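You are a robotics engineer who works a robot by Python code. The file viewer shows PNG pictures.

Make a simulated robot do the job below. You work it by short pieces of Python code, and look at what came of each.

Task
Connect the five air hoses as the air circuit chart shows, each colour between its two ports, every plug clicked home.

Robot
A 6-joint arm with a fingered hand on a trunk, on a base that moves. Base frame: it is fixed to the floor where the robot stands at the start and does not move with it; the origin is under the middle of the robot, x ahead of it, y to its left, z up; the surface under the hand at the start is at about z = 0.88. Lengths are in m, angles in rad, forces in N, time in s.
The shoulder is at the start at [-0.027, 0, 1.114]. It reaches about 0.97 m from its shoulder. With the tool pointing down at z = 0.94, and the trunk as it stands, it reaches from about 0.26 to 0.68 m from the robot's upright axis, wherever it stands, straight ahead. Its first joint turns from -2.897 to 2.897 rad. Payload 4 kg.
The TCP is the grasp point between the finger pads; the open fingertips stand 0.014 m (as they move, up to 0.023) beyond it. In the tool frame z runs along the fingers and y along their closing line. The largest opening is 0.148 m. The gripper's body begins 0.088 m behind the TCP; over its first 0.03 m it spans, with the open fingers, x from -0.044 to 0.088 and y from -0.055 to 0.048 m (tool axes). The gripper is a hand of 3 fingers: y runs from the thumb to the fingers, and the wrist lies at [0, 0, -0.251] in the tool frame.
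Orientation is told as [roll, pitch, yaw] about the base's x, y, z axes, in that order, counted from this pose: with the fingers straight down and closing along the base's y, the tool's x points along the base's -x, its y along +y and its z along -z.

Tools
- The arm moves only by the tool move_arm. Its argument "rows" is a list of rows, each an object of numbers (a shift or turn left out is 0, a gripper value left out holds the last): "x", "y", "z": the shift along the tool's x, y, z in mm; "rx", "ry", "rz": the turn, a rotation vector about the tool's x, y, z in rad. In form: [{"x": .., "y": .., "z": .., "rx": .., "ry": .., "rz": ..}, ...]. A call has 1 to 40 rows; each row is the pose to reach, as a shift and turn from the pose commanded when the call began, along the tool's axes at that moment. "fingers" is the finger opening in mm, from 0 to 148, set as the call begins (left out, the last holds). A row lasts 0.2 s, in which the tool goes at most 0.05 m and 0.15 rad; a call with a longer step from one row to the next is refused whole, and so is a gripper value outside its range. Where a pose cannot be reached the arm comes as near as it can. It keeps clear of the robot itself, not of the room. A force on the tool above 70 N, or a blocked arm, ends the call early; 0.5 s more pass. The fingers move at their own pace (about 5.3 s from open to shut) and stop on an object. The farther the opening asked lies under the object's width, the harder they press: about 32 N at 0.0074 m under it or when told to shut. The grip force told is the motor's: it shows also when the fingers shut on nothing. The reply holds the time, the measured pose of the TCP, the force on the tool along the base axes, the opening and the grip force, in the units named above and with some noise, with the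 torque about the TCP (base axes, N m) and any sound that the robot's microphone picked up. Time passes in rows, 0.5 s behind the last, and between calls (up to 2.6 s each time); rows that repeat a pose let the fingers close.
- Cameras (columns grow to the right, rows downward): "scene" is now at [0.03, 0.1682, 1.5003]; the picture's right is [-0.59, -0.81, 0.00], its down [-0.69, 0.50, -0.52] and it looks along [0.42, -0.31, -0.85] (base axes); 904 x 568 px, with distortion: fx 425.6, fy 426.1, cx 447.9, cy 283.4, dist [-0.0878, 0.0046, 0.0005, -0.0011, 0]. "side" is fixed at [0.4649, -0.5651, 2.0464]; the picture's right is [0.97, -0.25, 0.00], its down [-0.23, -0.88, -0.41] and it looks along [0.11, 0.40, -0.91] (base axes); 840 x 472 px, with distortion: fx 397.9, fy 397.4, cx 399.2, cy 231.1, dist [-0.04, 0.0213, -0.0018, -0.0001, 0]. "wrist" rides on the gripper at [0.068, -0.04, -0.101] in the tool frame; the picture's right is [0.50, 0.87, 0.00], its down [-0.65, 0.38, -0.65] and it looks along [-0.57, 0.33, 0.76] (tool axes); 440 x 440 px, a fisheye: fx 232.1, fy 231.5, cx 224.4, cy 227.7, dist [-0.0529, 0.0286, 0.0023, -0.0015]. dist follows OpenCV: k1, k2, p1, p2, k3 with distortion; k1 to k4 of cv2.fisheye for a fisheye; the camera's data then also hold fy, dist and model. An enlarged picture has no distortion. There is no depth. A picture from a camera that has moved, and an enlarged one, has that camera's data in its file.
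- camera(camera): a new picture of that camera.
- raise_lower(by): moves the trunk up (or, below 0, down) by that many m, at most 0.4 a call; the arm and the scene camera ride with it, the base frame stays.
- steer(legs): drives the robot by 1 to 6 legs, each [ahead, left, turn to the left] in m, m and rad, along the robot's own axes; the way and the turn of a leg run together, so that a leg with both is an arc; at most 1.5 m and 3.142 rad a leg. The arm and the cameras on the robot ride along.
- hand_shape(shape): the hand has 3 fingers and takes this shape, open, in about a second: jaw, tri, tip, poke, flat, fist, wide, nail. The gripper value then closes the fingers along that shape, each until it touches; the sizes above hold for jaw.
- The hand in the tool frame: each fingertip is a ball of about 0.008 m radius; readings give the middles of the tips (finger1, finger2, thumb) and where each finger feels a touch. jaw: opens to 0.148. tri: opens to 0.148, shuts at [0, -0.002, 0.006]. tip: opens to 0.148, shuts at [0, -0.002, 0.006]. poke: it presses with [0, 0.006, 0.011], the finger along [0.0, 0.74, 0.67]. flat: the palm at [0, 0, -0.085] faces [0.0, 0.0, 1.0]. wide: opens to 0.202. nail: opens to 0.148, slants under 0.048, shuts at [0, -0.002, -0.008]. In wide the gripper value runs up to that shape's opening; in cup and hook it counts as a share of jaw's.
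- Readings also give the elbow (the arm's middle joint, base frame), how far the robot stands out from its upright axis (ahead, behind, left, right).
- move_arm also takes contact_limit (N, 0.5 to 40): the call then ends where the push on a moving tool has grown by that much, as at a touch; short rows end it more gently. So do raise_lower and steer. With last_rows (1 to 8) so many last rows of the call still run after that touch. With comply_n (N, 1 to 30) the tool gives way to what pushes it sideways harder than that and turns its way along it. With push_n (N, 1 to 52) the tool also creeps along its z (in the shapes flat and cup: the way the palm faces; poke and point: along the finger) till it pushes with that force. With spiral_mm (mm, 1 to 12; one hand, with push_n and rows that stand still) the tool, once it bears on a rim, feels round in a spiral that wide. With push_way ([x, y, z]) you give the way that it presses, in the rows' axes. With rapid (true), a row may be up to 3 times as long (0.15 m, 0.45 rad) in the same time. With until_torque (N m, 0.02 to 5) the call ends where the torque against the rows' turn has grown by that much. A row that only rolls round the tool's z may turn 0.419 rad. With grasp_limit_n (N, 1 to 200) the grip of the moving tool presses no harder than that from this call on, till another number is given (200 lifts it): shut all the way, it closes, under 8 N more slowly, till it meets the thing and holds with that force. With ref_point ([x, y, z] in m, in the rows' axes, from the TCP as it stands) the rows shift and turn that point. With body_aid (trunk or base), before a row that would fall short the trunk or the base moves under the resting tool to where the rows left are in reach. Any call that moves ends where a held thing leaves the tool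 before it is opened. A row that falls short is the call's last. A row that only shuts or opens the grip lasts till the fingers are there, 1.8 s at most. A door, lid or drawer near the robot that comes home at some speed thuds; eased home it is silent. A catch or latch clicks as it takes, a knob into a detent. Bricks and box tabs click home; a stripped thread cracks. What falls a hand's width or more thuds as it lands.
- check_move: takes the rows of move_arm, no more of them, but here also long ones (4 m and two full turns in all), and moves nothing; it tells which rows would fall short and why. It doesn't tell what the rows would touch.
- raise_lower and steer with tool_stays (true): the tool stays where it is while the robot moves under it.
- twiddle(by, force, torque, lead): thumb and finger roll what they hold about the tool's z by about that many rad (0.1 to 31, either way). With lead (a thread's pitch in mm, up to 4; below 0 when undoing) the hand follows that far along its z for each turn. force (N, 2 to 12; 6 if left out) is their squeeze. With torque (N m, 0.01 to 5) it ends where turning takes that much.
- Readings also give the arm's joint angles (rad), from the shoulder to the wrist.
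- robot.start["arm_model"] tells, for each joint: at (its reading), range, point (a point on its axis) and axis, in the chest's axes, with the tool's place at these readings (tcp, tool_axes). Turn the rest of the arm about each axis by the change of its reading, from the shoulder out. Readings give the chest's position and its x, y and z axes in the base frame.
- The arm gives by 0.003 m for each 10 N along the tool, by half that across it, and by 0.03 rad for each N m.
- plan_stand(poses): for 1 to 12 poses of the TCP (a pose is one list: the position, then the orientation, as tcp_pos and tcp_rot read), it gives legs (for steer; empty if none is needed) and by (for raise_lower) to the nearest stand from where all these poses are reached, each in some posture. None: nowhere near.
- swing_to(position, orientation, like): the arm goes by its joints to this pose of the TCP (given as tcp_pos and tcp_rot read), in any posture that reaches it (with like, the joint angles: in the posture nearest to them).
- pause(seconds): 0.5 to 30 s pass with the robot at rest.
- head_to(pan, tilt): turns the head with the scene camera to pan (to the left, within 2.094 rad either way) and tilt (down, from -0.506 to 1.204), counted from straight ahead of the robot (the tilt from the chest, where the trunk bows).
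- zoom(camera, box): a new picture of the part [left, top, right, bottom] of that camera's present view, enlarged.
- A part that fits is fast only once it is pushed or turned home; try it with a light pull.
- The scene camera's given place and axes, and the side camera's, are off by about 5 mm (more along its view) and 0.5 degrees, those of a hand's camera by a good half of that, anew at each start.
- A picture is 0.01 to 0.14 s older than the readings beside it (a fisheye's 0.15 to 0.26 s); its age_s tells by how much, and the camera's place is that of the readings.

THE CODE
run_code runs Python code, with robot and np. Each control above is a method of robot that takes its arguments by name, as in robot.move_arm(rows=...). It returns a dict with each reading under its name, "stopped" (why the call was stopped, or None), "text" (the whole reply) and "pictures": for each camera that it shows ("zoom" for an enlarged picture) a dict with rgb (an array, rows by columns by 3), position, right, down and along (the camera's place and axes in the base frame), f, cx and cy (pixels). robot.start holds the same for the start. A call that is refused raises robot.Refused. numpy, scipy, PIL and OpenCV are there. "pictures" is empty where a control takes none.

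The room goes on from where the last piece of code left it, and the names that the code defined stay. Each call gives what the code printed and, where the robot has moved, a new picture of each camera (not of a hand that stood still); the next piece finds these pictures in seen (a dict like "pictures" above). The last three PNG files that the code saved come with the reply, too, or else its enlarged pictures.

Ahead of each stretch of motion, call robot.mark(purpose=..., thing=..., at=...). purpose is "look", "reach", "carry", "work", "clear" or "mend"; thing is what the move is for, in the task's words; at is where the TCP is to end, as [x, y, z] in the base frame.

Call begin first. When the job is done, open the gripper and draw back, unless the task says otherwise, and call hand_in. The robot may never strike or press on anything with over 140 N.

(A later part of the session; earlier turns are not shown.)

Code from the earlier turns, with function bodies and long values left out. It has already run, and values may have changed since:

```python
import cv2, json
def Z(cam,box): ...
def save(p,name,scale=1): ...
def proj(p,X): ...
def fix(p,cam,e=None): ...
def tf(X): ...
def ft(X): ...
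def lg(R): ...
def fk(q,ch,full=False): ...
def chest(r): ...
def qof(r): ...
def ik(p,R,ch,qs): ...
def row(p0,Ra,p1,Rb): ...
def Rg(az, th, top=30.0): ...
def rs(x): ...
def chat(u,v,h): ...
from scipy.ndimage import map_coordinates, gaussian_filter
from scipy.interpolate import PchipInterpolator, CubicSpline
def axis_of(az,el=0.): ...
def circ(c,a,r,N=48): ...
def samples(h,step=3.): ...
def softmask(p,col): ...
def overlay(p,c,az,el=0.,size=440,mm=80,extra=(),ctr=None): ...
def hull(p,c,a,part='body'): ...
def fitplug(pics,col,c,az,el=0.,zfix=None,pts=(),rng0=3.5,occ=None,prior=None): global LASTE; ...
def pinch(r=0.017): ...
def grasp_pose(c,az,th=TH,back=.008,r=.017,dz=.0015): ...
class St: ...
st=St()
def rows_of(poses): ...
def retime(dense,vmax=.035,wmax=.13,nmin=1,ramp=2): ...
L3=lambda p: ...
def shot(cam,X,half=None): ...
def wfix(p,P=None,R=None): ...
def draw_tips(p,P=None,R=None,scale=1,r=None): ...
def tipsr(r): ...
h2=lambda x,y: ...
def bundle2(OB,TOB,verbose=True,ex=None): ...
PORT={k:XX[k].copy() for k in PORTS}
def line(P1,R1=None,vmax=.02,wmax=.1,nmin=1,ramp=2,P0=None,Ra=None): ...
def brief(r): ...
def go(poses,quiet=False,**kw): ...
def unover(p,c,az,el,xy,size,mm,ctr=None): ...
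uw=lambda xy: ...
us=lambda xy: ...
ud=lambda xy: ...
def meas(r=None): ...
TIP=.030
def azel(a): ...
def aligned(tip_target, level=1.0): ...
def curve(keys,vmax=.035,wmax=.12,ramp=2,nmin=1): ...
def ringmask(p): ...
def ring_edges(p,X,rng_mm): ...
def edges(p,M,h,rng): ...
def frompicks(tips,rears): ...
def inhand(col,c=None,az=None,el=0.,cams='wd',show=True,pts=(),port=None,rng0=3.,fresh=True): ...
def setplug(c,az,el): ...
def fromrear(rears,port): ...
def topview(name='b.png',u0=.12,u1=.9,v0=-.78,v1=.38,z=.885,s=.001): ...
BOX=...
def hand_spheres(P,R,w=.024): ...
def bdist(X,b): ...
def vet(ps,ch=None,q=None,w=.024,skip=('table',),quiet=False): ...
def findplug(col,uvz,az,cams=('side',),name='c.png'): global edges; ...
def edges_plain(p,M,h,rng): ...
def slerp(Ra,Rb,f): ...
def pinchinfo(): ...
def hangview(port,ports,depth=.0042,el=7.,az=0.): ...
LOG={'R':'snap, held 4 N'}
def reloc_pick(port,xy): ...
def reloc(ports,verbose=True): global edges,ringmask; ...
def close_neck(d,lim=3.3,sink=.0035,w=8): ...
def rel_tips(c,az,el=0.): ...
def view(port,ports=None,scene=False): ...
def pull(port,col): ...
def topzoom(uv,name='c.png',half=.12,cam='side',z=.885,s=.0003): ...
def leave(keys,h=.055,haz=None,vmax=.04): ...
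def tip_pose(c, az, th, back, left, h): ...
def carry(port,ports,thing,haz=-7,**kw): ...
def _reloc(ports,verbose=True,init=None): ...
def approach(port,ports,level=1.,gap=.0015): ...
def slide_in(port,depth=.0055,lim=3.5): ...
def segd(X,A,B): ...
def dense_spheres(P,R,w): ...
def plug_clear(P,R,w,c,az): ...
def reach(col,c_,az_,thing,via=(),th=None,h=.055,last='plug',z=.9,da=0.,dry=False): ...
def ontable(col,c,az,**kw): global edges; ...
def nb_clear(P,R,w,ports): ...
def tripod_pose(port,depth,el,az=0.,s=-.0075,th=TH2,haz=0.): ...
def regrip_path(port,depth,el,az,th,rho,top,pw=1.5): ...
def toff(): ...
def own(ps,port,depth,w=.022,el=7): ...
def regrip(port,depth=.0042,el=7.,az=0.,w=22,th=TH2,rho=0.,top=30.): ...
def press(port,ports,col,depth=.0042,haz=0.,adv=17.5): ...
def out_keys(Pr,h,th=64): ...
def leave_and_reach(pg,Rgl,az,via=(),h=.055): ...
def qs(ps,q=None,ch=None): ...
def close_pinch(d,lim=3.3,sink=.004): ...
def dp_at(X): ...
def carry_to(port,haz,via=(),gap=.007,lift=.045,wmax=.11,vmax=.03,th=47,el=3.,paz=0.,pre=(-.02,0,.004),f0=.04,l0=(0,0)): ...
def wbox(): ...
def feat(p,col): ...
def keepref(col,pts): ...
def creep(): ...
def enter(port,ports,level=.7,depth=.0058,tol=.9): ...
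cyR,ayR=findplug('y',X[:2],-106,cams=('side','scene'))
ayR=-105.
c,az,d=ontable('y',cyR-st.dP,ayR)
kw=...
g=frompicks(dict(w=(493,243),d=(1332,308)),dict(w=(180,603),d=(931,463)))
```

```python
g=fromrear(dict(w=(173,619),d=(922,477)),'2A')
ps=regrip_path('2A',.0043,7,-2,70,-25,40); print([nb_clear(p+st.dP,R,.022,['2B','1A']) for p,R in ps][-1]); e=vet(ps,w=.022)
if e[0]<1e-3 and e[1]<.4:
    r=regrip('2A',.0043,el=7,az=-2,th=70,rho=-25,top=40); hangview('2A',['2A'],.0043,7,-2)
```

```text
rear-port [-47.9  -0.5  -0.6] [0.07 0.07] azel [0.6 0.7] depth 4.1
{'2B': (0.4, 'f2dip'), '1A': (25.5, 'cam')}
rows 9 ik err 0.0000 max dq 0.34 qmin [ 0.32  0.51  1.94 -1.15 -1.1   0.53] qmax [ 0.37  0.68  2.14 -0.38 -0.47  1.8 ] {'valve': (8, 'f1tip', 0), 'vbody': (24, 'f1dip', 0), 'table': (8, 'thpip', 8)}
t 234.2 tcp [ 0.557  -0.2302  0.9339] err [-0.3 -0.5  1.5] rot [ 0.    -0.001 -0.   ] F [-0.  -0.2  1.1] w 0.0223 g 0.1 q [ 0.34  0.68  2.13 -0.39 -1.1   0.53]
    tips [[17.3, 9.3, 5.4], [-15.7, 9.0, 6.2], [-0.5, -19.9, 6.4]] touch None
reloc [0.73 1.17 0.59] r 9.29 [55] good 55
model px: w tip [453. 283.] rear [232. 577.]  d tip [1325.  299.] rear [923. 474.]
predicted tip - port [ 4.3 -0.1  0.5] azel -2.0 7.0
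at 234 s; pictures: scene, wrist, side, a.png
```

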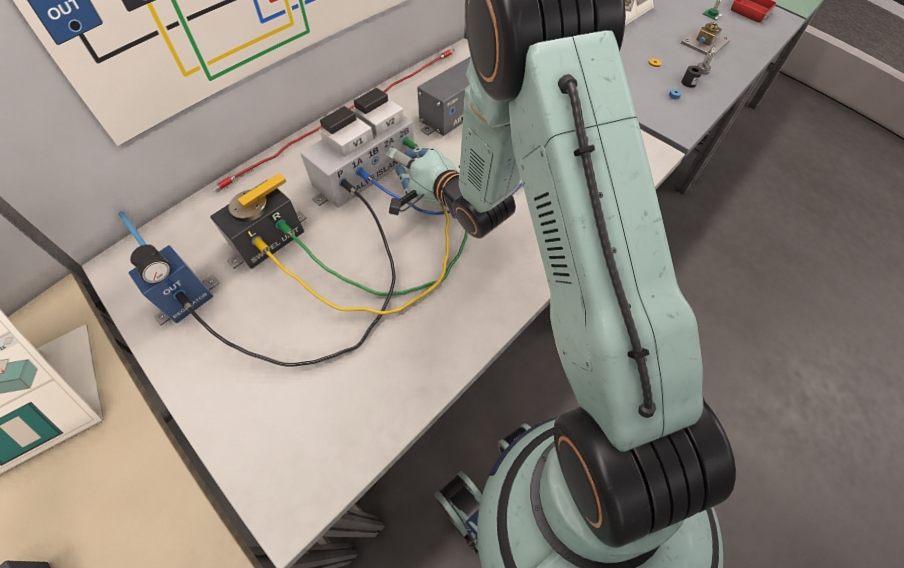

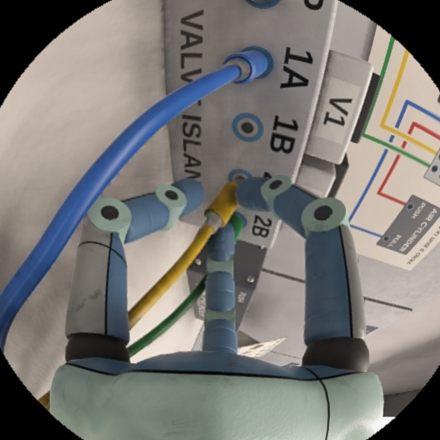

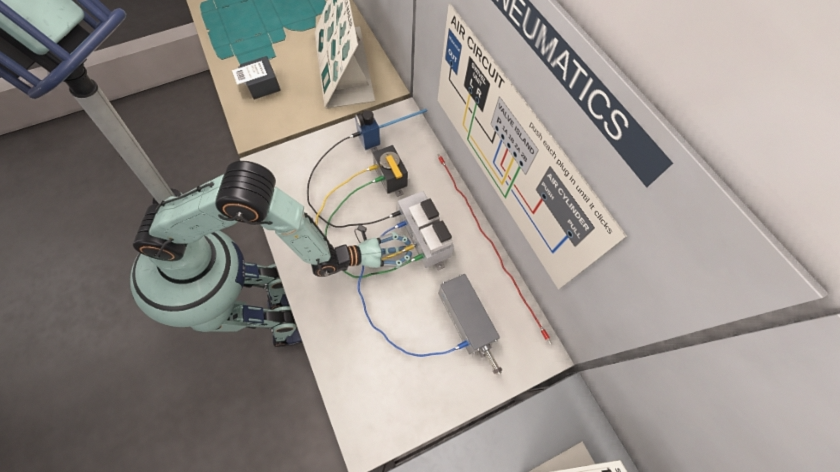

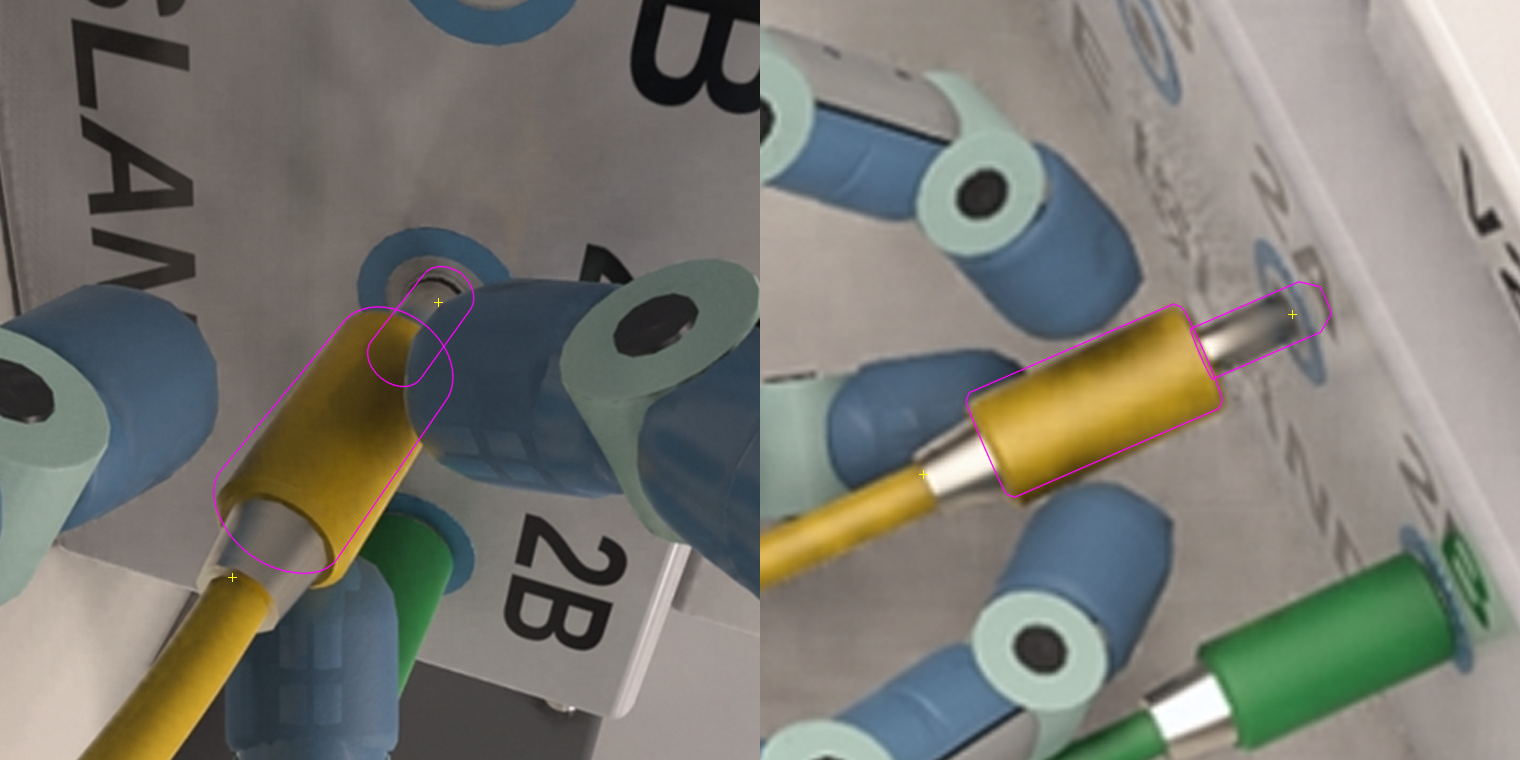

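```python
print(press('2A',['1B'],'yellow',depth=.0042,adv=18.5)); print(LOG)
```

```text
t 235.4 tcp [ 0.5571 -0.2282  0.9381] err [0.5 0.8 1.4] rot [ 0.002 -0.004  0.001] F [-0.2  0.4  0.7] w 0.0118 g 13.8 q [ 0.34  0.67  2.14 -0.4  -1.09  0.54]
    tips [[10.1, 5.3, 4.5], [-10.2, 7.3, 4.9], [0.2, -12.6, 5.3]] touch [[0.0059, 0.0034, 0.007], [-0.0061, 0.0046, 0.0053], [-0.0013, -0.0078, 0.004]]
t 237.4 tcp [ 0.5712 -0.2288  0.9378] err [-3.9  0.2  1.1] rot [ 0.002 -0.002 -0.001] F [-9.9  0.1 -0.2] w 0.0117 g 19.5 q [ 0.32  0.68  2.1  -0.39 -1.06  0.55]
    tips [[8.3, 5.2, 4.6], [-11.7, 6.5, 5.0], [-0.2, -12.7, 5.2]] touch [[0.0046, 0.0026, 0.0066], [-0.0072, 0.0026, 0.0048], [-0.0005, -0.0086, 0.0043]]
    !! heard: snap
t 238.3 tcp [ 0.569  -0.2285  0.9384] err [1.6 0.5 1.7] rot [ 0.002 -0.005  0.002] F [ 4.8 -1.4  1.2] w 0.0111 g 19.6 q [ 0.32  0.68  2.1  -0.39 -1.07  0.55]
    tips [[9.3, 5.7, 5.4], [-10.8, 6.7, 6.6], [0.1, -11.7, 5.5]] touch [[0.0049, 0.0029, 0.006], [-0.0073, 0.0031, 0.0045], [-0.0011, -0.0085, 0.0044]]
reloc [2.95 1.42 0.92] r 9.45 [120] good 120
model px: w tip [436. 271.] rear [267. 601.]  d tip [1323.  303.] rear [926. 471.]
predicted tip - port [16.  0.  0.] azel 0.0 -0.0
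True
{'R': 'snap, held 4 N', '2B': 'snap, pull 6.1 N', 'OUT': 'snap, pull 3.5 N', 'P': 'snap, pull 6.1 N', '1A': 'snap, pull 2.9 N', 'PULL': 'snap, pull 4.9 N', 'L': 'snap, pull 3.2 N', '2A': 'snap, pull 4.8 N'}
at 238 s; pictures: scene, wrist, side, a.png
```

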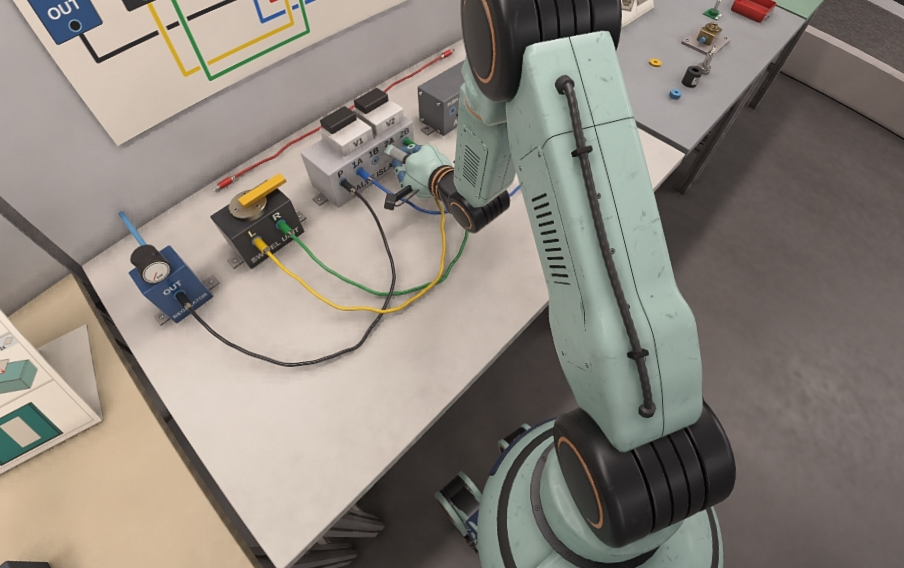

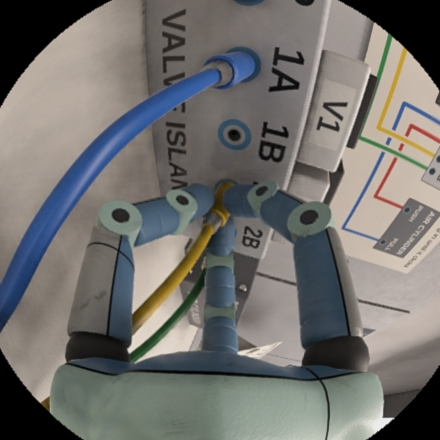

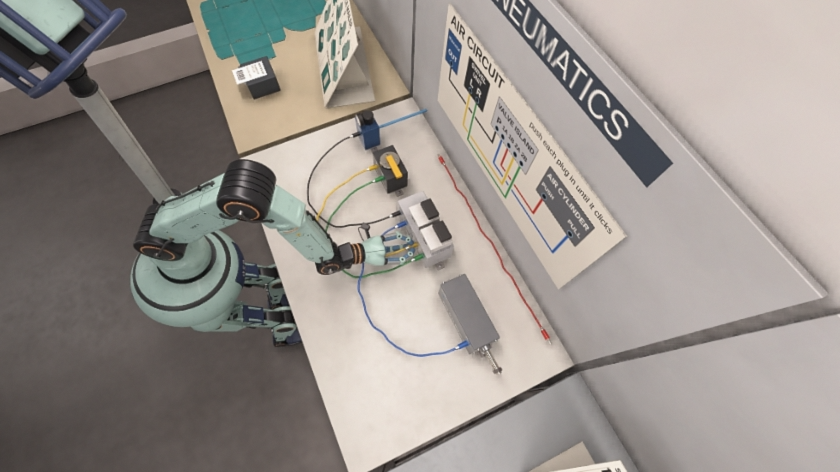

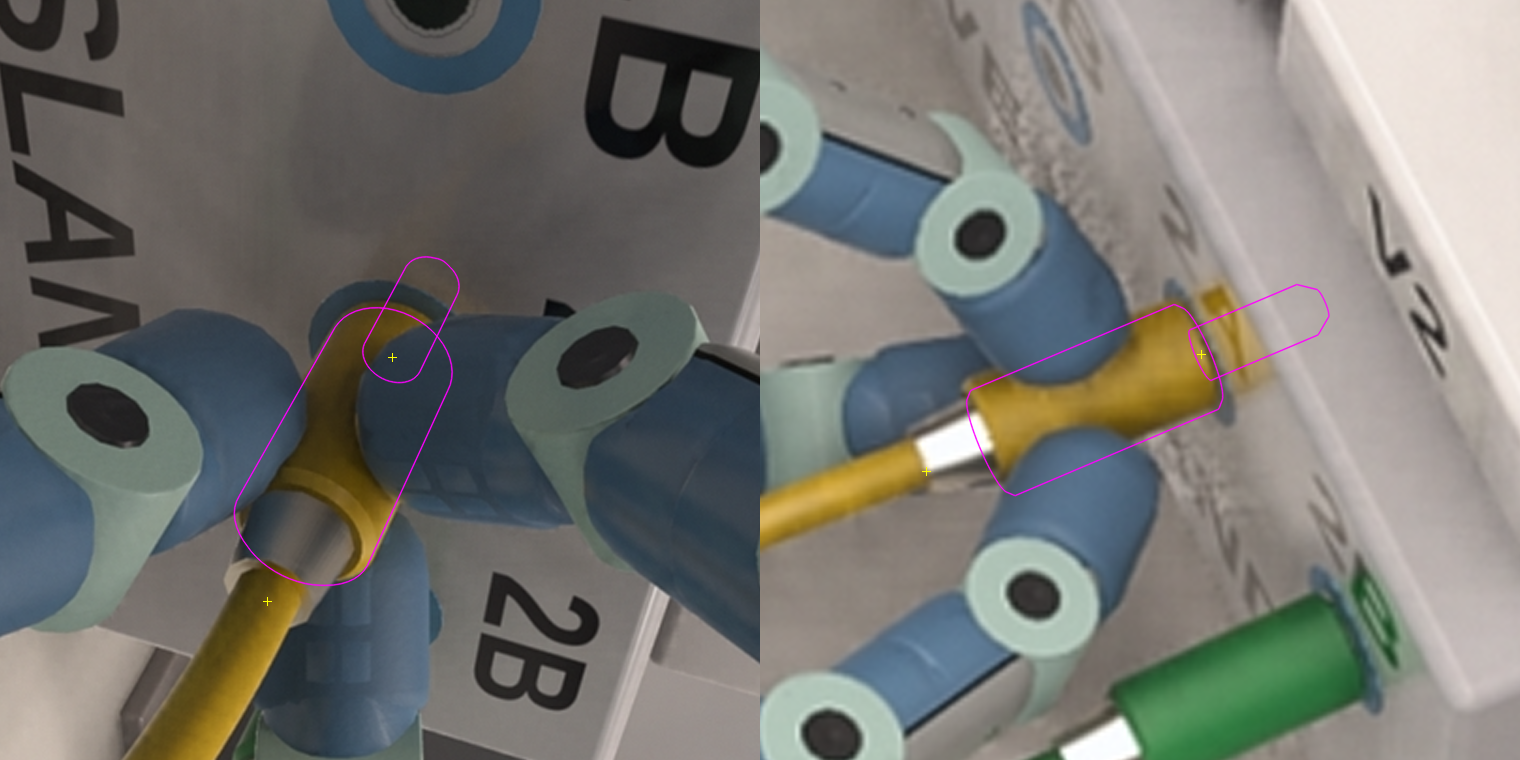

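```python
crL,arL=findplug('r',(0.820,0.036),90,cams=('side','scene'),name='b.png')
crR,arR=findplug('r',(0.821,-0.625),-90,cams=('side','scene'),name='c.png')
print({k:np.round(v,3).tolist() for k,v in BOX.items()})
print(robot.start['arm_model'])
# sag of black hose at OUT
ps_=fix(Z('scene',[160,270,340,390]),'scene'); pd_=fix(Z('side',[290,115,380,205]),'side')
def dark(p): return gaussian_filter(np.asarray(p['rgb']).astype(float).mean(-1),2.5)
A,B=dark(ps_),dark(pd_)
for u in np.arange(.55,.37,-.015):
    vs,zs=np.meshgrid(np.arange(.12,.25,.0005),np.arange(.878,.945,.0005)); X=ft(np.c_[np.full(vs.size,u),vs.ravel(),zs.ravel()])
    s=map_coordinates(A,proj(ps_,X)[:,::-1].T,order=1,cval=255)+map_coordinates(B,proj(pd_,X)[:,::-1].T,order=1,cval=255); j=s.argmin(); print(tf(X[j]),round(s[j]))
```

```text
found r [0.8208 0.0365 0.888 ] 89.9 [58, 91] 0.06
found r [ 0.8211 -0.6231  0.888 ] -90.0 [77, 72] 0.05
{'reg': [[0.596, 0.19, 0.88], [0.66, 0.265, 0.98]], 'gauge': [[0.594, 0.205, 0.98], [0.66, 0.25, 1.025]], 'swivel': [[0.596, -0.007, 0.88], [0.672, 0.112, 0.97]], 'lever': [[0.605, -0.012, 0.97], [0.665, 0.085, 0.992]], 'valve': [[0.596, -0.296, 0.88], [0.687, -0.088, 0.97]], 'vbody': [[0.612, -0.29, 0.97], [0.685, -0.135, 1.0]], 'coil': [[0.645, -0.285, 1.0], [0.685, -0.14, 1.015]], 'cyl': [[0.596, -0.582, 0.88], [0.677, -0.383, 0.97]], 'rod': [[0.62, -0.66, 0.915], [0.65, -0.58, 0.945]], 'wall': [[0.853, -1.0, 0.5], [1.0, 1.0, 2.0]], 'table': [[0.177, -1.0, 0.85], [1.0, 1.0, 0.881]]}
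{'at': [0.09861, 0.03107, 0.0, 1.58354, 0.01431, 1.38457, -1.67098], 'range': [[-2.86234, 2.86234], [-1.46608, 2.05949], [0.0, 0.0], [0.03491, 2.56563], [-2.86234, 2.86234], [-2.00713, 2.00713], [-3.00197, 3.00197]], 'point': [[0.03, 0.0, -0.1675], [0.03, 0.0, 0.0], [0.0335, -0.0003, 0.1123], [0.0794, -0.0049, 0.373], [0.191, -0.0159, 0.4062], [0.4246, -0.039, 0.3959], [0.4346, -0.039, 0.3266]], 'axis': [[0.0, 0.0, -1.0], [0.0984, 0.9951, 0.0], [0.0, 0.0, 0.0], [0.0984, 0.9951, 0.0], [0.9942, -0.0983, -0.0438], [0.099, 0.995, 0.0143], [0.1427, 0.0, -0.9898]], 'slides': [False, False, False, False, False, False, False], 'tcp': [0.4604, -0.039, 0.1478], 'tool_axes': [[-0.9898, 0.0, -0.1427], [0.0, 1.0, 0.0], [0.1427, 0.0, -0.9898]]}
[0.55  0.226 0.937] 123
[0.535 0.226 0.934] 137
[0.52   0.224  0.9325] 141
[0.505 0.222 0.929] 137
[0.49   0.219  0.9245] 145
[0.475 0.215 0.92 ] 145
[0.46   0.209  0.9175] 145
[0.445  0.2055 0.91  ] 146
[0.43   0.197  0.9065] 139
[0.415  0.188  0.9025] 134
[0.4    0.1785 0.8965] 134
[0.385  0.1645 0.8925] 126
[0.37   0.1435 0.8895] 128
at 238 s; pictures: b.png, c.png
```

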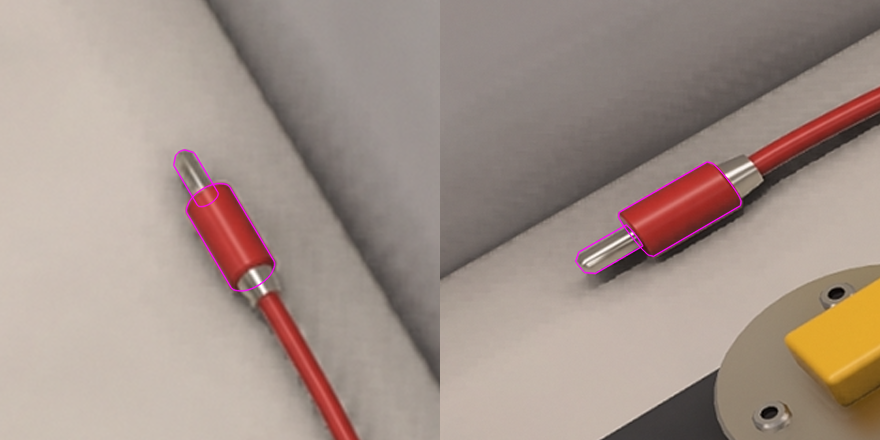

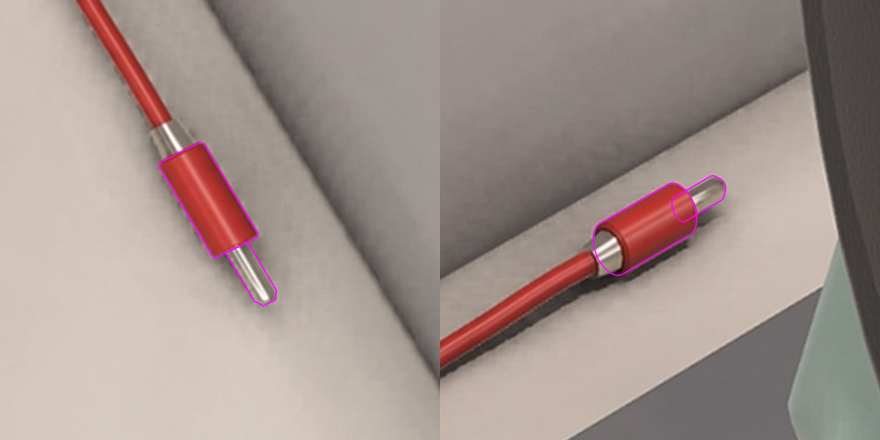

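```python
import time
SB=np.array([BOX[k] for k in ['swivel','lever','valve','vbody','coil','cyl','rod','wall']]+[[[0,-1,0],[1,-.735,2]]],float)
SB[2:5,0,2]=.8; SB[[0,5],0,2]=.8
class Rod:
    # batch of rods in the table frame; node 0 / last = pin tips side of plugs, nodes 0..2 = plug
    def __init__(s,X,Lg=.13,mp=.25,mu=.6,l=.022):
        s.X=np.array(X,float); B,N,_=s.X.shape; s.l=l; s.V=np.zeros_like(s.X); s.A=np.zeros_like(s.X); s.A2=np.zeros((B,2*N-1,3))
        f=lambda a:np.broadcast_to(np.array(a,float),(B,)).copy()
        s.EI=f(Lg)**3; s.mu=f(mu); s.w=np.full((B,N),l); s.w[:,[0,1,-2,-1]]=f(mp)[:,None]*[.3,.7,.7,.3]
        s.m=s.w/9.81; s.kb=np.ones(N-2); s.kb[[0,-1]]=4; s.kb[[1,-2]]=2; s.r=np.full(N,.0032); s.r[[0,1,-2,-1]]=.0067; s.caps=[]
    def run(s,path,T,end=0,obst=True,dt=3e-4):
        # path(t)->(centre (B,3), axis (B,3)) or None
        X,V_,l=s.X,s.V,s.l; ks=9000.; log=[]; idx=[0,1,2] if end==0 else [-1,-2,-3]; oth=[-1,-2,-3] if end==0 else [0,1,2]
        m=s.m[...,None]; kb=(s.EI[:,None]*s.kb/l**3)[...,None]; Xo=X[:,oth].copy(); mu=s.mu[:,None]
        for it in range(int(T/dt)):
            F=np.zeros_like(X); e=X[:,1:]-X[:,:-1]; d=np.sqrt((e*e).sum(-1,keepdims=True)); t=e/d
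            f=(ks*(d-l)+.6*((V_[:,1:]-V_[:,:-1])*t).sum(-1,keepdims=True))*t
            g=kb*l*(t[:,1:]-t[:,:-1])+.08*(V_[:,2:]-2*V_[:,1:-1]+V_[:,:-2]); G=np.zeros_like(e); G[:,1:]+=g; G[:,:-1]-=g
            f=f+G-(G*t).sum(-1,keepdims=True)*t; F[:,:-1]+=f; F[:,1:]-=f
            F[...,2]-=s.w; F-=4*m*V_
            pen=.881+s.r-X[...,2]; Nn=np.where(pen>0,np.maximum(200*pen-.8*V_[...,2],0),0); F[...,2]+=Nn
            s.A[...,:2]-=100*V_[...,:2]*dt; a=np.sqrt((s.A**2).sum(-1))+1e-12; s.A*=np.minimum(1,mu*Nn/a)[...,None]; F+=s.A
            if obst:
                Y=np.empty_like(s.A2); Y[:,::2]=X; Y[:,1::2]=(X[:,1:]+X[:,:-1])/2; VY=np.empty_like(Y); VY[:,::2]=V_; VY[:,1::2]=(V_[:,1:]+V_[:,:-1])/2
                if it%8==0:
                    D=Y[:,:,None]-np.clip(Y[:,:,None],SB[:,0]+.009,SB[:,1]-.009); dd=np.sqrt((D*D).sum(-1))+1e-9; gp=dd-.0122
                    if len(s.caps):
                        A_,B_=s.caps[:,0],s.caps[:,1]; ab=B_-A_; q=Y[:,:,None]-A_; D2=q-np.clip((q*ab).sum(-1)/(ab*ab).sum(-1),0,1)[...,None]*ab; d2=np.sqrt((D2*D2).sum(-1))+1e-9
                        D=np.concatenate([D,D2],2); dd=np.concatenate([dd,d2],2); gp=np.concatenate([gp,d2-.011],2)
                    j=gp.argmin(2)[...,None]; nn=np.take_along_axis(D/dd[...,None],j[...,None],2)[:,:,0]; off=(nn*Y).sum(-1)-np.take_along_axis(gp,j,2)[...,0]
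                pen=off-(nn*Y).sum(-1); vn=(VY*nn).sum(-1); Nn=np.where(pen>0,np.maximum(400*pen-.5*vn,0),0)
                s.A2-=100*VY*dt; s.A2-=(s.A2*nn).sum(-1,keepdims=True)*nn; a=np.sqrt((s.A2**2).sum(-1))+1e-12; s.A2*=np.minimum(1,.6*mu*Nn/a)[...,None]
                FY=s.A2+Nn[...,None]*nn; F+=FY[:,::2]; F[:,1:]+=FY[:,1::2]/2; F[:,:-1]+=FY[:,1::2]/2
            V_+=F/m*dt; X+=V_*dt
            if path is not None:
                if it%20==0:
                    h=lambda t_:(lambda c,a:np.stack([c+l*a,c,c-l*a],-2))(*path(t_)); H0=h(it*dt); HV=(h((it+20)*dt)-H0)/(20*dt)
                X[:,idx]=H0+HV*(it%20+1)*dt; V_[:,idx]=HV
            if getattr(s,'fixed',False): X[:,oth]=Xo; V_[:,oth]=0
            if it%1000==0: log.append(X.copy())
        log.append(X.copy()); return np.array(log)
def mkpath(keys,speed=.14):
    K=np.array(keys,float); d=np.maximum(np.linalg.norm(np.diff(K[:,:3],axis=0),axis=1)/speed,abs(np.diff(K[:,3]))/30); t=np.r_[0,np.cumsum(d)]; f=PchipInterpolator(t,K)
    def p(x):
        k=f(min(x,t[-1])); a=np.radians(k[3]); e=np.radians(k[4]) if len(k)>4 else 0.; return k[:3],np.array([np.cos(a)*np.cos(e),np.sin(a)*np.cos(e),np.sin(e)])
    return p,t[-1]
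def lay(pts,N=33,l=.022):
    P=np.array(pts,float); s_=np.r_[0,np.cumsum(np.linalg.norm(np.diff(P,axis=0),axis=1))]; from scipy.interpolate import interp1d
    Y=interp1d(s_,P,axis=0,fill_value='extrapolate')((np.arange(N)-1)*l); z=np.full(N,.8842); z[[0,1,2,-3,-2,-1]]=.8877; return np.c_[Y,z]
def endp(X,e=-1):
    c,t=(X[-2],X[-1]) if e==-1 else (X[1],X[0]); d=t-c; return np.r_[c.round(3),round(np.degrees(np.arctan2(d[1],d[0])))]
import itertools
G=np.array(list(itertools.product([.12,.15,.18,.21],[.15,.4],[.3,.6])))
t0=time.time()
rod=Rod([lay([(.239,.178),(.30,-.10),(.35,-.22),(.38,-.38),(.38,-.47)])]*len(G),*G.T)
p,T=mkpath([(.239,.178,.888,101),(.239,.178,.933,97),(.35,.11,.975,58),(.45,-.06,.98,13),(.492,-.172,.958,-4),(.558,-.152,.935,-3),(.582,-.152,.935,0)])
L=rod.run(p,T+.7,obst=False); print(time.time()-t0)
for g,X in zip(G,L[-1]): print(g,endp(X),X[:,0].min().round(3))
print('observed 0.421 -0.543 -37.6 apex .28')
```

```text
2.233320713043213
[0.12 0.15 0.3 ] [  0.413  -0.534   0.887 -35.   ] 0.274
[0.12 0.15 0.6 ] [  0.381  -0.47    0.887 -53.   ] 0.26
[0.12 0.4  0.3 ] [  0.392  -0.502   0.886 -34.   ] 0.254
[0.12 0.4  0.6 ] [  0.379  -0.462   0.886 -58.   ] 0.26
[0.15 0.15 0.3 ] [  0.355  -0.589   0.887 -64.   ] 0.282
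[0.15 0.15 0.6 ] [  0.415  -0.529   0.887 -35.   ] 0.273
[0.15 0.4  0.3 ] [  0.394  -0.523   0.886 -36.   ] 0.263
[0.15 0.4  0.6 ] [  0.385  -0.486   0.886 -29.   ] 0.244
[0.18 0.15 0.3 ] [  0.263  -0.634   0.887 -91.   ] 0.262
[0.18 0.15 0.6 ] [  0.366  -0.575   0.887 -57.   ] 0.277
[0.18 0.4  0.3 ] [  0.352  -0.568   0.886 -58.   ] 0.269
[0.18 0.4  0.6 ] [  0.394  -0.518   0.886 -33.   ] 0.26
[0.21 0.15 0.3 ] [   0.192   -0.613    0.887 -107.   ] 0.186
[0.21 0.15 0.6 ] [  0.281  -0.622   0.887 -83.   ] 0.269
[0.21 0.4  0.3 ] [  0.298  -0.627   0.886 -81.   ] 0.28
[0.21 0.4  0.6 ] [  0.368  -0.541   0.886 -48.   ] 0.261
observed 0.421 -0.543 -37.6 apex .28
at 238 s; pictures: none, as the robot has not moved
```

```python
G=np.array([(0.12,.15,.3),(0.135,.15,.45),(0.15,.15,.6),(0.15,.3,.35),(0.15,.1,.8),(0.17,.25,.6)])
def hosecaps(pts): P=np.array(pts); return np.stack([P[:-1],P[1:]],1)
CAPS=np.concatenate([hosecaps(h) for h in [
 [(.596,-.2715,.9352),(.56,-.2715,.931),(.50,-.272,.922),(.445,-.262,.905),(.39,-.24,.886)],
 [(.596,-.2315,.9352),(.56,-.2315,.931),(.50,-.232,.922),(.445,-.222,.905),(.39,-.19,.888)],
 [(.596,-.152,.9352),(.56,-.152,.931),(.50,-.162,.922),(.445,-.185,.905),(.395,-.25,.886)],
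 [(.596,-.112,.9352),(.56,-.112,.931),(.50,-.105,.922),(.445,-.08,.905),(.39,-.05,.886)],
 [(.596,-.554,.9352),(.56,-.554,.931),(.50,-.542,.922),(.445,-.512,.903),(.40,-.44,.884)]]])
def draw(Ls,sc=600,hist=None):
    out=[]
    for L in Ls:
        im=np.full((int(.72*sc),int(.95*sc),3),235,np.uint8); px=lambda X:np.round(np.c_[(.2-X[...,1].ravel())*sc,(.88-X[...,0].ravel())*sc]).astype(np.int32)
        for b in SB: q=px(np.clip(b,-1,1)); cv2.rectangle(im,tuple(map(int,q[0])),tuple(map(int,q[1])),(90,90,90),1)
        for c_ in CAPS: cv2.polylines(im,[px(c_)],False,(120,160,200),2)
        cv2.polylines(im,[px(np.array([[.177,.3,0],[.177,-.8,0]]))],False,(0,0,0),1)
        for X in L[::3,2]: cv2.polylines(im,[px(X)],False,(200,180,150),1,cv2.LINE_AA)
        for X in L[-1]:
            q=px(X)
            for i in range(len(q)-1): h=float(np.clip((X[i,2]-.884)/.13,0,1)); cv2.line(im,tuple(map(int,q[i])),tuple(map(int,q[i+1])),(int(230*(1-h)),int(180*h),0),3 if i in(0,1,len(q)-2,len(q)-3) else 1,cv2.LINE_AA)
        out.append(im)
    while len(out)%3: out.append(out[0]*0)
    save(np.vstack([np.hstack(out[i:i+3]) for i in range(0,len(out),3)]),'b.png')
def kap(X,end=0):
    X=X if end==0 else X[...,::-1,:]
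    t=np.diff(X[...,:5,:],axis=-2); t/=np.linalg.norm(t,axis=-1,keepdims=True); k=2*(t[...,2,:]-t[...,1,:])/.022
    lat=np.cross([0,0,1],-t[...,1,:]); return (k*lat).sum(-1),k[...,2]
def sim1(keys,start=[(.8208,.0365),(.8211,-.6231)],obst=True):
    rod=Rod([lay(start)]*len(G),*G.T); rod.caps=CAPS; p,T=mkpath(keys); L=rod.run(p,T+.8,obst=obst); ky,kp=kap(L)
    print('  kyaw',np.median(ky,1)[::2].round(0),'\n  kpitch',np.median(kp,1)[::2].round(0),'final',np.median(ky[-1]).round(1),np.median(kp[-1]).round(1)); print('  ends',[endp(X).tolist() for X in L[-1]]); return rod,L
print('blue ref'); _,Lb=sim1([(.239,.178,.888,101),(.239,.178,.933,97),(.35,.11,.975,58),(.45,-.06,.98,13),(.492,-.172,.958,-4),(.558,-.152,.935,-3),(.57,-.152,.935,0)],[(.239,.178),(.30,-.10),(.35,-.22),(.38,-.38),(.38,-.47)],obst=False)
s0=[(.8208,.0365,.888,90),(.818,.0365,.888,66)]
routes={'1B low':s0+[(.80,.02,.95,66),(.74,-.08,1.06,62),(.62,-.18,1.08,45),(.51,-.20,1.02,15),(.53,-.192,.95,2),(.57,-.192,.935,0)],
'1B front':s0+[(.80,.02,.95,66),(.74,-.06,1.07,66),(.60,-.12,1.09,70),(.43,-.14,1.03,60),(.46,-.18,.98,20),(.53,-.192,.95,2),(.57,-.192,.935,0)],
'1B high':s0+[(.80,.02,.95,66),(.76,-.04,1.10,66),(.62,-.10,1.16,75),(.42,-.14,1.08,80),(.40,-.14,1.0,55),(.47,-.18,.98,20),(.53,-.192,.95,2),(.57,-.192,.935,0)],
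'PUSH':s0+[(.80,.02,.95,66),(.74,-.08,1.07,62),(.60,-.22,1.09,50),(.46,-.36,1.02,25),(.53,-.41,.95,2),(.57,-.41,.935,0)]}
RES={}
for k,v in routes.items(): print(k); RES[k]=sim1(v)
draw([Lb]+[RES[k][1] for k in routes])
```

```text
blue ref
  kyaw [-4. -1.  1.  2.  3.  3.  4.  1. -1. -1.] 
  kpitch [-15.  -6.  -7.  -7.  -7.  -6.  -6.  -6.  -5.  -5.] final -0.5 -5.3
  ends [[0.414, -0.532, 0.887, -34.0], [0.414, -0.53, 0.887, -35.0], [0.415, -0.529, 0.887, -36.0], [0.4, -0.529, 0.886, -34.0], [0.399, -0.498, 0.887, -42.0], [0.405, -0.526, 0.887, -33.0]]
1B low
  kyaw [ -0.  -7.  -4.  -1.  -0. -14.  -6. -17. -13. -11. -10.] 
  kpitch [-15.  -1.  -6.  -9. -11. -14. -15. -18. -15.  -0.  -0.] final -10.5 -0.5
  ends [[0.818, -0.582, 0.887, -64.0], [0.821, -0.592, 0.887, -63.0], [0.825, -0.598, 0.887, -64.0], [0.814, -0.594, 0.886, -67.0], [0.832, -0.597, 0.887, -61.0], [0.82, -0.592, 0.887, -65.0]]
1B front
  kyaw [ -0.  -7.  -4.  -2.  -2. -10. -16. -13. -13. -14. -15.  -8.  -7.  -7.] 
  kpitch [-15.  -1.  -6.  -9. -11. -12. -10. -13. -12. -12. -13.  -8.  -1.  -1.] final -6.8 -1.3
  ends [[0.809, -0.547, 0.887, -61.0], [0.807, -0.561, 0.887, -63.0], [0.806, -0.561, 0.887, -63.0], [0.806, -0.558, 0.886, -65.0], [0.809, -0.572, 0.887, -65.0], [0.808, -0.559, 0.887, -63.0]]
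1B high
  kyaw [ -0.  -7.  -4.  -4.  -5.  -4.  -5.  -8. -10. -11. -17. -13.  -8.  -5.  -4.  -4.] 
  kpitch [-15.  -1.  -6. -10. -12. -13. -13. -14. -13. -12. -11. -12. -10.  -5.  -1.  -1.] final -4.1 -1.5
  ends [[0.806, -0.533, 0.887, -58.0], [0.799, -0.534, 0.887, -60.0], [0.798, -0.54, 0.887, -61.0], [0.797, -0.528, 0.886, -60.0], [0.8, -0.554, 0.887, -63.0], [0.8, -0.539, 0.887, -61.0]]
PUSH
  kyaw [ -0.  -7.  -4.  -2.  -1. -10.  -2.  -7. -14.  -7.  -1.  -6.  -6.] 
  kpitch [-15.  -1.  -6.  -9. -11. -14. -12. -18. -25. -23.  -0.  13.  13.] final -6.0 12.6
  ends [[0.83, -0.558, 0.887, -58.0], [0.835, -0.573, 0.887, -63.0], [0.837, -0.572, 0.887, -63.0], [0.824, -0.548, 0.886, -60.0], [0.84, -0.593, 0.887, -65.0], [0.837, -0.571, 0.887, -63.0]]
at 238 s; pictures: b.png
```

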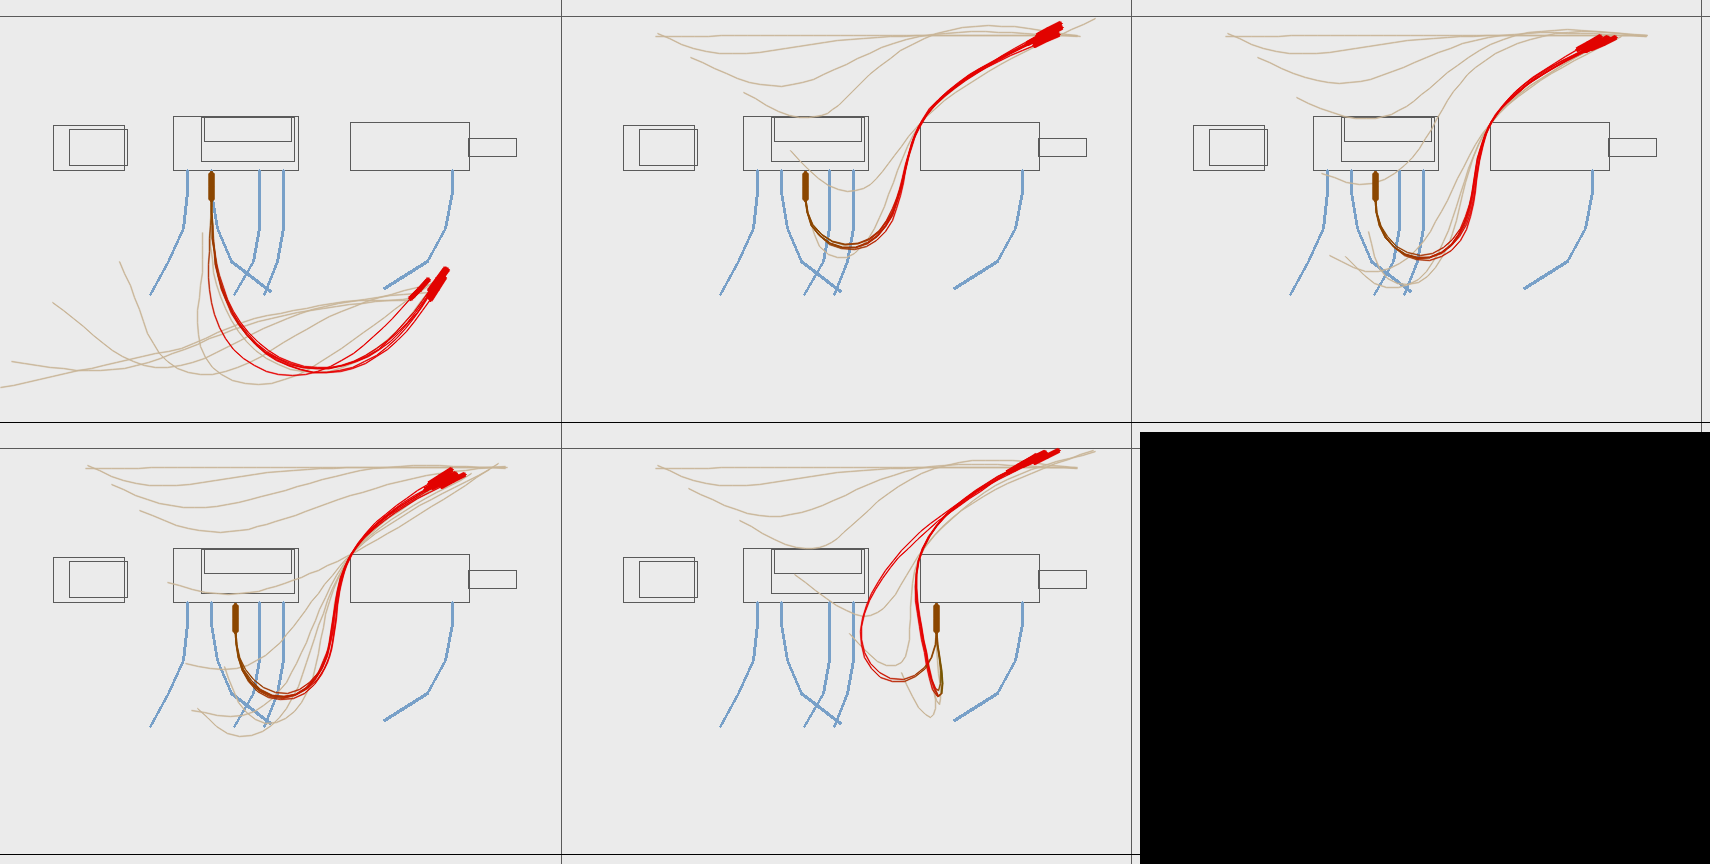

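```python
def sim1(keys,start=[(.8208,.0365),(.8211,-.6231)],obst=True,rod=None,end=0,show=True):
    if rod is None: rod=Rod([lay(start)]*len(G),*G.T); rod.caps=CAPS
    p,T=mkpath(keys); L=rod.run(p,T+.8,obst=obst,end=end); ky,kp=kap(L,end)
    if show:
        for i in range(1,len(L),2):
            c_,a_=p(i*.3); print('  ',c_.round(2),round(np.degrees(np.arctan2(a_[1],a_[0]))),round(np.degrees(np.arcsin(a_[2]))),'yaw %.0f pitch %.0f'%(np.median(ky[i]),np.median(kp[i])))
        print('  ends',[endp(X).tolist() for X in L[-1]])
    return rod,L
s0=[(.8208,.0365,.888,90,0),(.818,.0365,.888,66,0)]
routes={'A':s0+[(.80,.03,.95,70,10),(.74,0,1.09,88,32),(.60,-.06,1.13,110,36),(.43,-.12,1.06,122,24),(.37,-.13,.99,100,10),(.41,-.15,.98,55,6),(.48,-.175,.975,20,4),(.54,-.192,.95,2,0),(.57,-.192,.935,0,0)],
'B':s0+[(.80,.03,.95,70,10),(.74,0,1.09,86,30),(.60,-.06,1.12,102,34),(.44,-.10,1.06,105,24),(.42,-.11,1.0,70,12),(.49,-.16,.975,25,5),(.545,-.19,.95,4,0),(.57,-.192,.935,0,0)],
'C':s0+[(.80,.03,.95,70,10),(.74,0,1.09,88,30),(.58,-.04,1.12,108,32),(.38,-.05,1.05,118,20),(.36,-.04,.99,85,8),(.45,-.10,.98,38,5),(.535,-.18,.96,6,2),(.555,-.192,.937,0,0),(.57,-.192,.935,0,0)]}
for k,v in routes.items(): print(k); RES[k]=sim1(v)
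draw([RES[k][1] for k in routes])
```

```text
A
   [0.82 0.04 0.89] 76 0 yaw -5 pitch -1
   [0.82 0.04 0.89] 66 1 yaw -7 pitch -2
   [0.79 0.03 0.98] 73 15 yaw -5 pitch -4
   [0.76 0.01 1.07] 83 29 yaw -2 pitch -3
   [ 0.71 -0.01  1.11] 95 34 yaw -2 pitch -3
   [ 0.63 -0.05  1.13] 107 36 yaw -3 pitch -3
   [ 0.55 -0.08  1.12] 115 35 yaw -7 pitch 1
   [ 0.47 -0.11  1.09] 121 29 yaw -9 pitch 3
   [ 0.41 -0.12  1.04] 119 20 yaw -4 pitch 2
   [ 0.37 -0.13  0.99] 97 10 yaw -8 pitch -6
   [ 0.38 -0.14  0.98] 79 8 yaw -12 pitch -8
   [ 0.4  -0.15  0.98] 61 6 yaw -14 pitch -9
   [ 0.43 -0.16  0.98] 43 5 yaw -14 pitch -10
   [ 0.47 -0.17  0.98] 25 4 yaw -12 pitch -10
   [ 0.52 -0.19  0.96] 6 1 yaw -7 pitch -8
   [ 0.57 -0.19  0.94] 0 0 yaw -7 pitch -1
   [ 0.57 -0.19  0.94] 0 0 yaw -7 pitch -1
  ends [[0.831, -0.531, 0.887, -52.0], [0.83, -0.543, 0.887, -53.0], [0.826, -0.547, 0.887, -55.0], [0.817, -0.553, 0.886, -60.0], [0.834, -0.543, 0.887, -52.0], [0.815, -0.556, 0.887, -60.0]]
B
   [0.82 0.04 0.89] 76 0 yaw -5 pitch -1
   [0.82 0.04 0.89] 66 1 yaw -7 pitch -2
   [0.79 0.03 0.98] 73 15 yaw -5 pitch -4
   [0.76 0.01 1.07] 82 27 yaw -2 pitch -4
   [ 0.71 -0.02  1.1 ] 91 32 yaw -2 pitch -4
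   [ 0.62 -0.05  1.12] 101 34 yaw -5 pitch -3
   [ 0.54 -0.08  1.11] 104 32 yaw -11 pitch 1
   [ 0.45 -0.1   1.07] 105 26 yaw -12 pitch 2
   [ 0.43 -0.1   1.04] 99 20 yaw -7 pitch -3
   [ 0.42 -0.11  1.01] 77 14 yaw -12 pitch -5
   [ 0.43 -0.12  0.99] 58 10 yaw -13 pitch -8
   [ 0.46 -0.14  0.98] 40 7 yaw -11 pitch -9
   [ 0.5  -0.16  0.97] 22 4 yaw -7 pitch -8
   [ 0.54 -0.19  0.95] 4 0 yaw -6 pitch -5
   [ 0.57 -0.19  0.94] 0 0 yaw -7 pitch -1
   [ 0.57 -0.19  0.94] 0 0 yaw -7 pitch -1
  ends [[0.817, -0.364, 0.887, -78.0], [0.83, -0.542, 0.887, -53.0], [0.826, -0.546, 0.887, -55.0], [0.816, -0.547, 0.886, -60.0], [0.832, -0.541, 0.887, -52.0], [0.811, -0.558, 0.887, -62.0]]
C
   [0.82 0.04 0.89] 76 0 yaw -5 pitch -1
   [0.82 0.04 0.89] 66 1 yaw -7 pitch -2
   [0.79 0.03 0.98] 73 15 yaw -5 pitch -4
   [0.76 0.01 1.07] 83 27 yaw -2 pitch -4
   [ 0.71 -0.01  1.1 ] 94 31 yaw -2 pitch -4
   [ 0.62 -0.03  1.12] 105 32 yaw -5 pitch -3
   [ 0.53 -0.04  1.11] 111 31 yaw -8 pitch 1
   [ 0.43 -0.05  1.08] 116 26 yaw -9 pitch 2
   [ 0.38 -0.05  1.05] 118 20 yaw -8 pitch 0
   [ 0.36 -0.04  1.01] 103 12 yaw -9 pitch -2
   [ 0.36 -0.04  0.99] 82 8 yaw -11 pitch -4
   [ 0.39 -0.06  0.98] 64 6 yaw -9 pitch -5
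   [ 0.43 -0.09  0.98] 46 6 yaw -6 pitch -7
   [ 0.48 -0.12  0.98] 27 4 yaw -3 pitch -6
   [ 0.53 -0.17  0.96] 9 3 yaw -1 pitch -4
   [ 0.57 -0.19  0.94] 0 0 yaw -1 pitch -3
   [ 0.57 -0.19  0.94] 0 0 yaw -1 pitch -3
  ends [[0.819, -0.318, 0.888, -71.0], [0.823, -0.322, 0.889, -71.0], [0.8, -0.459, 0.887, -37.0], [0.795, -0.462, 0.886, -41.0], [0.803, -0.414, 0.887, -16.0], [0.788, -0.488, 0.887, -51.0]]
at 238 s; pictures: b.png
```

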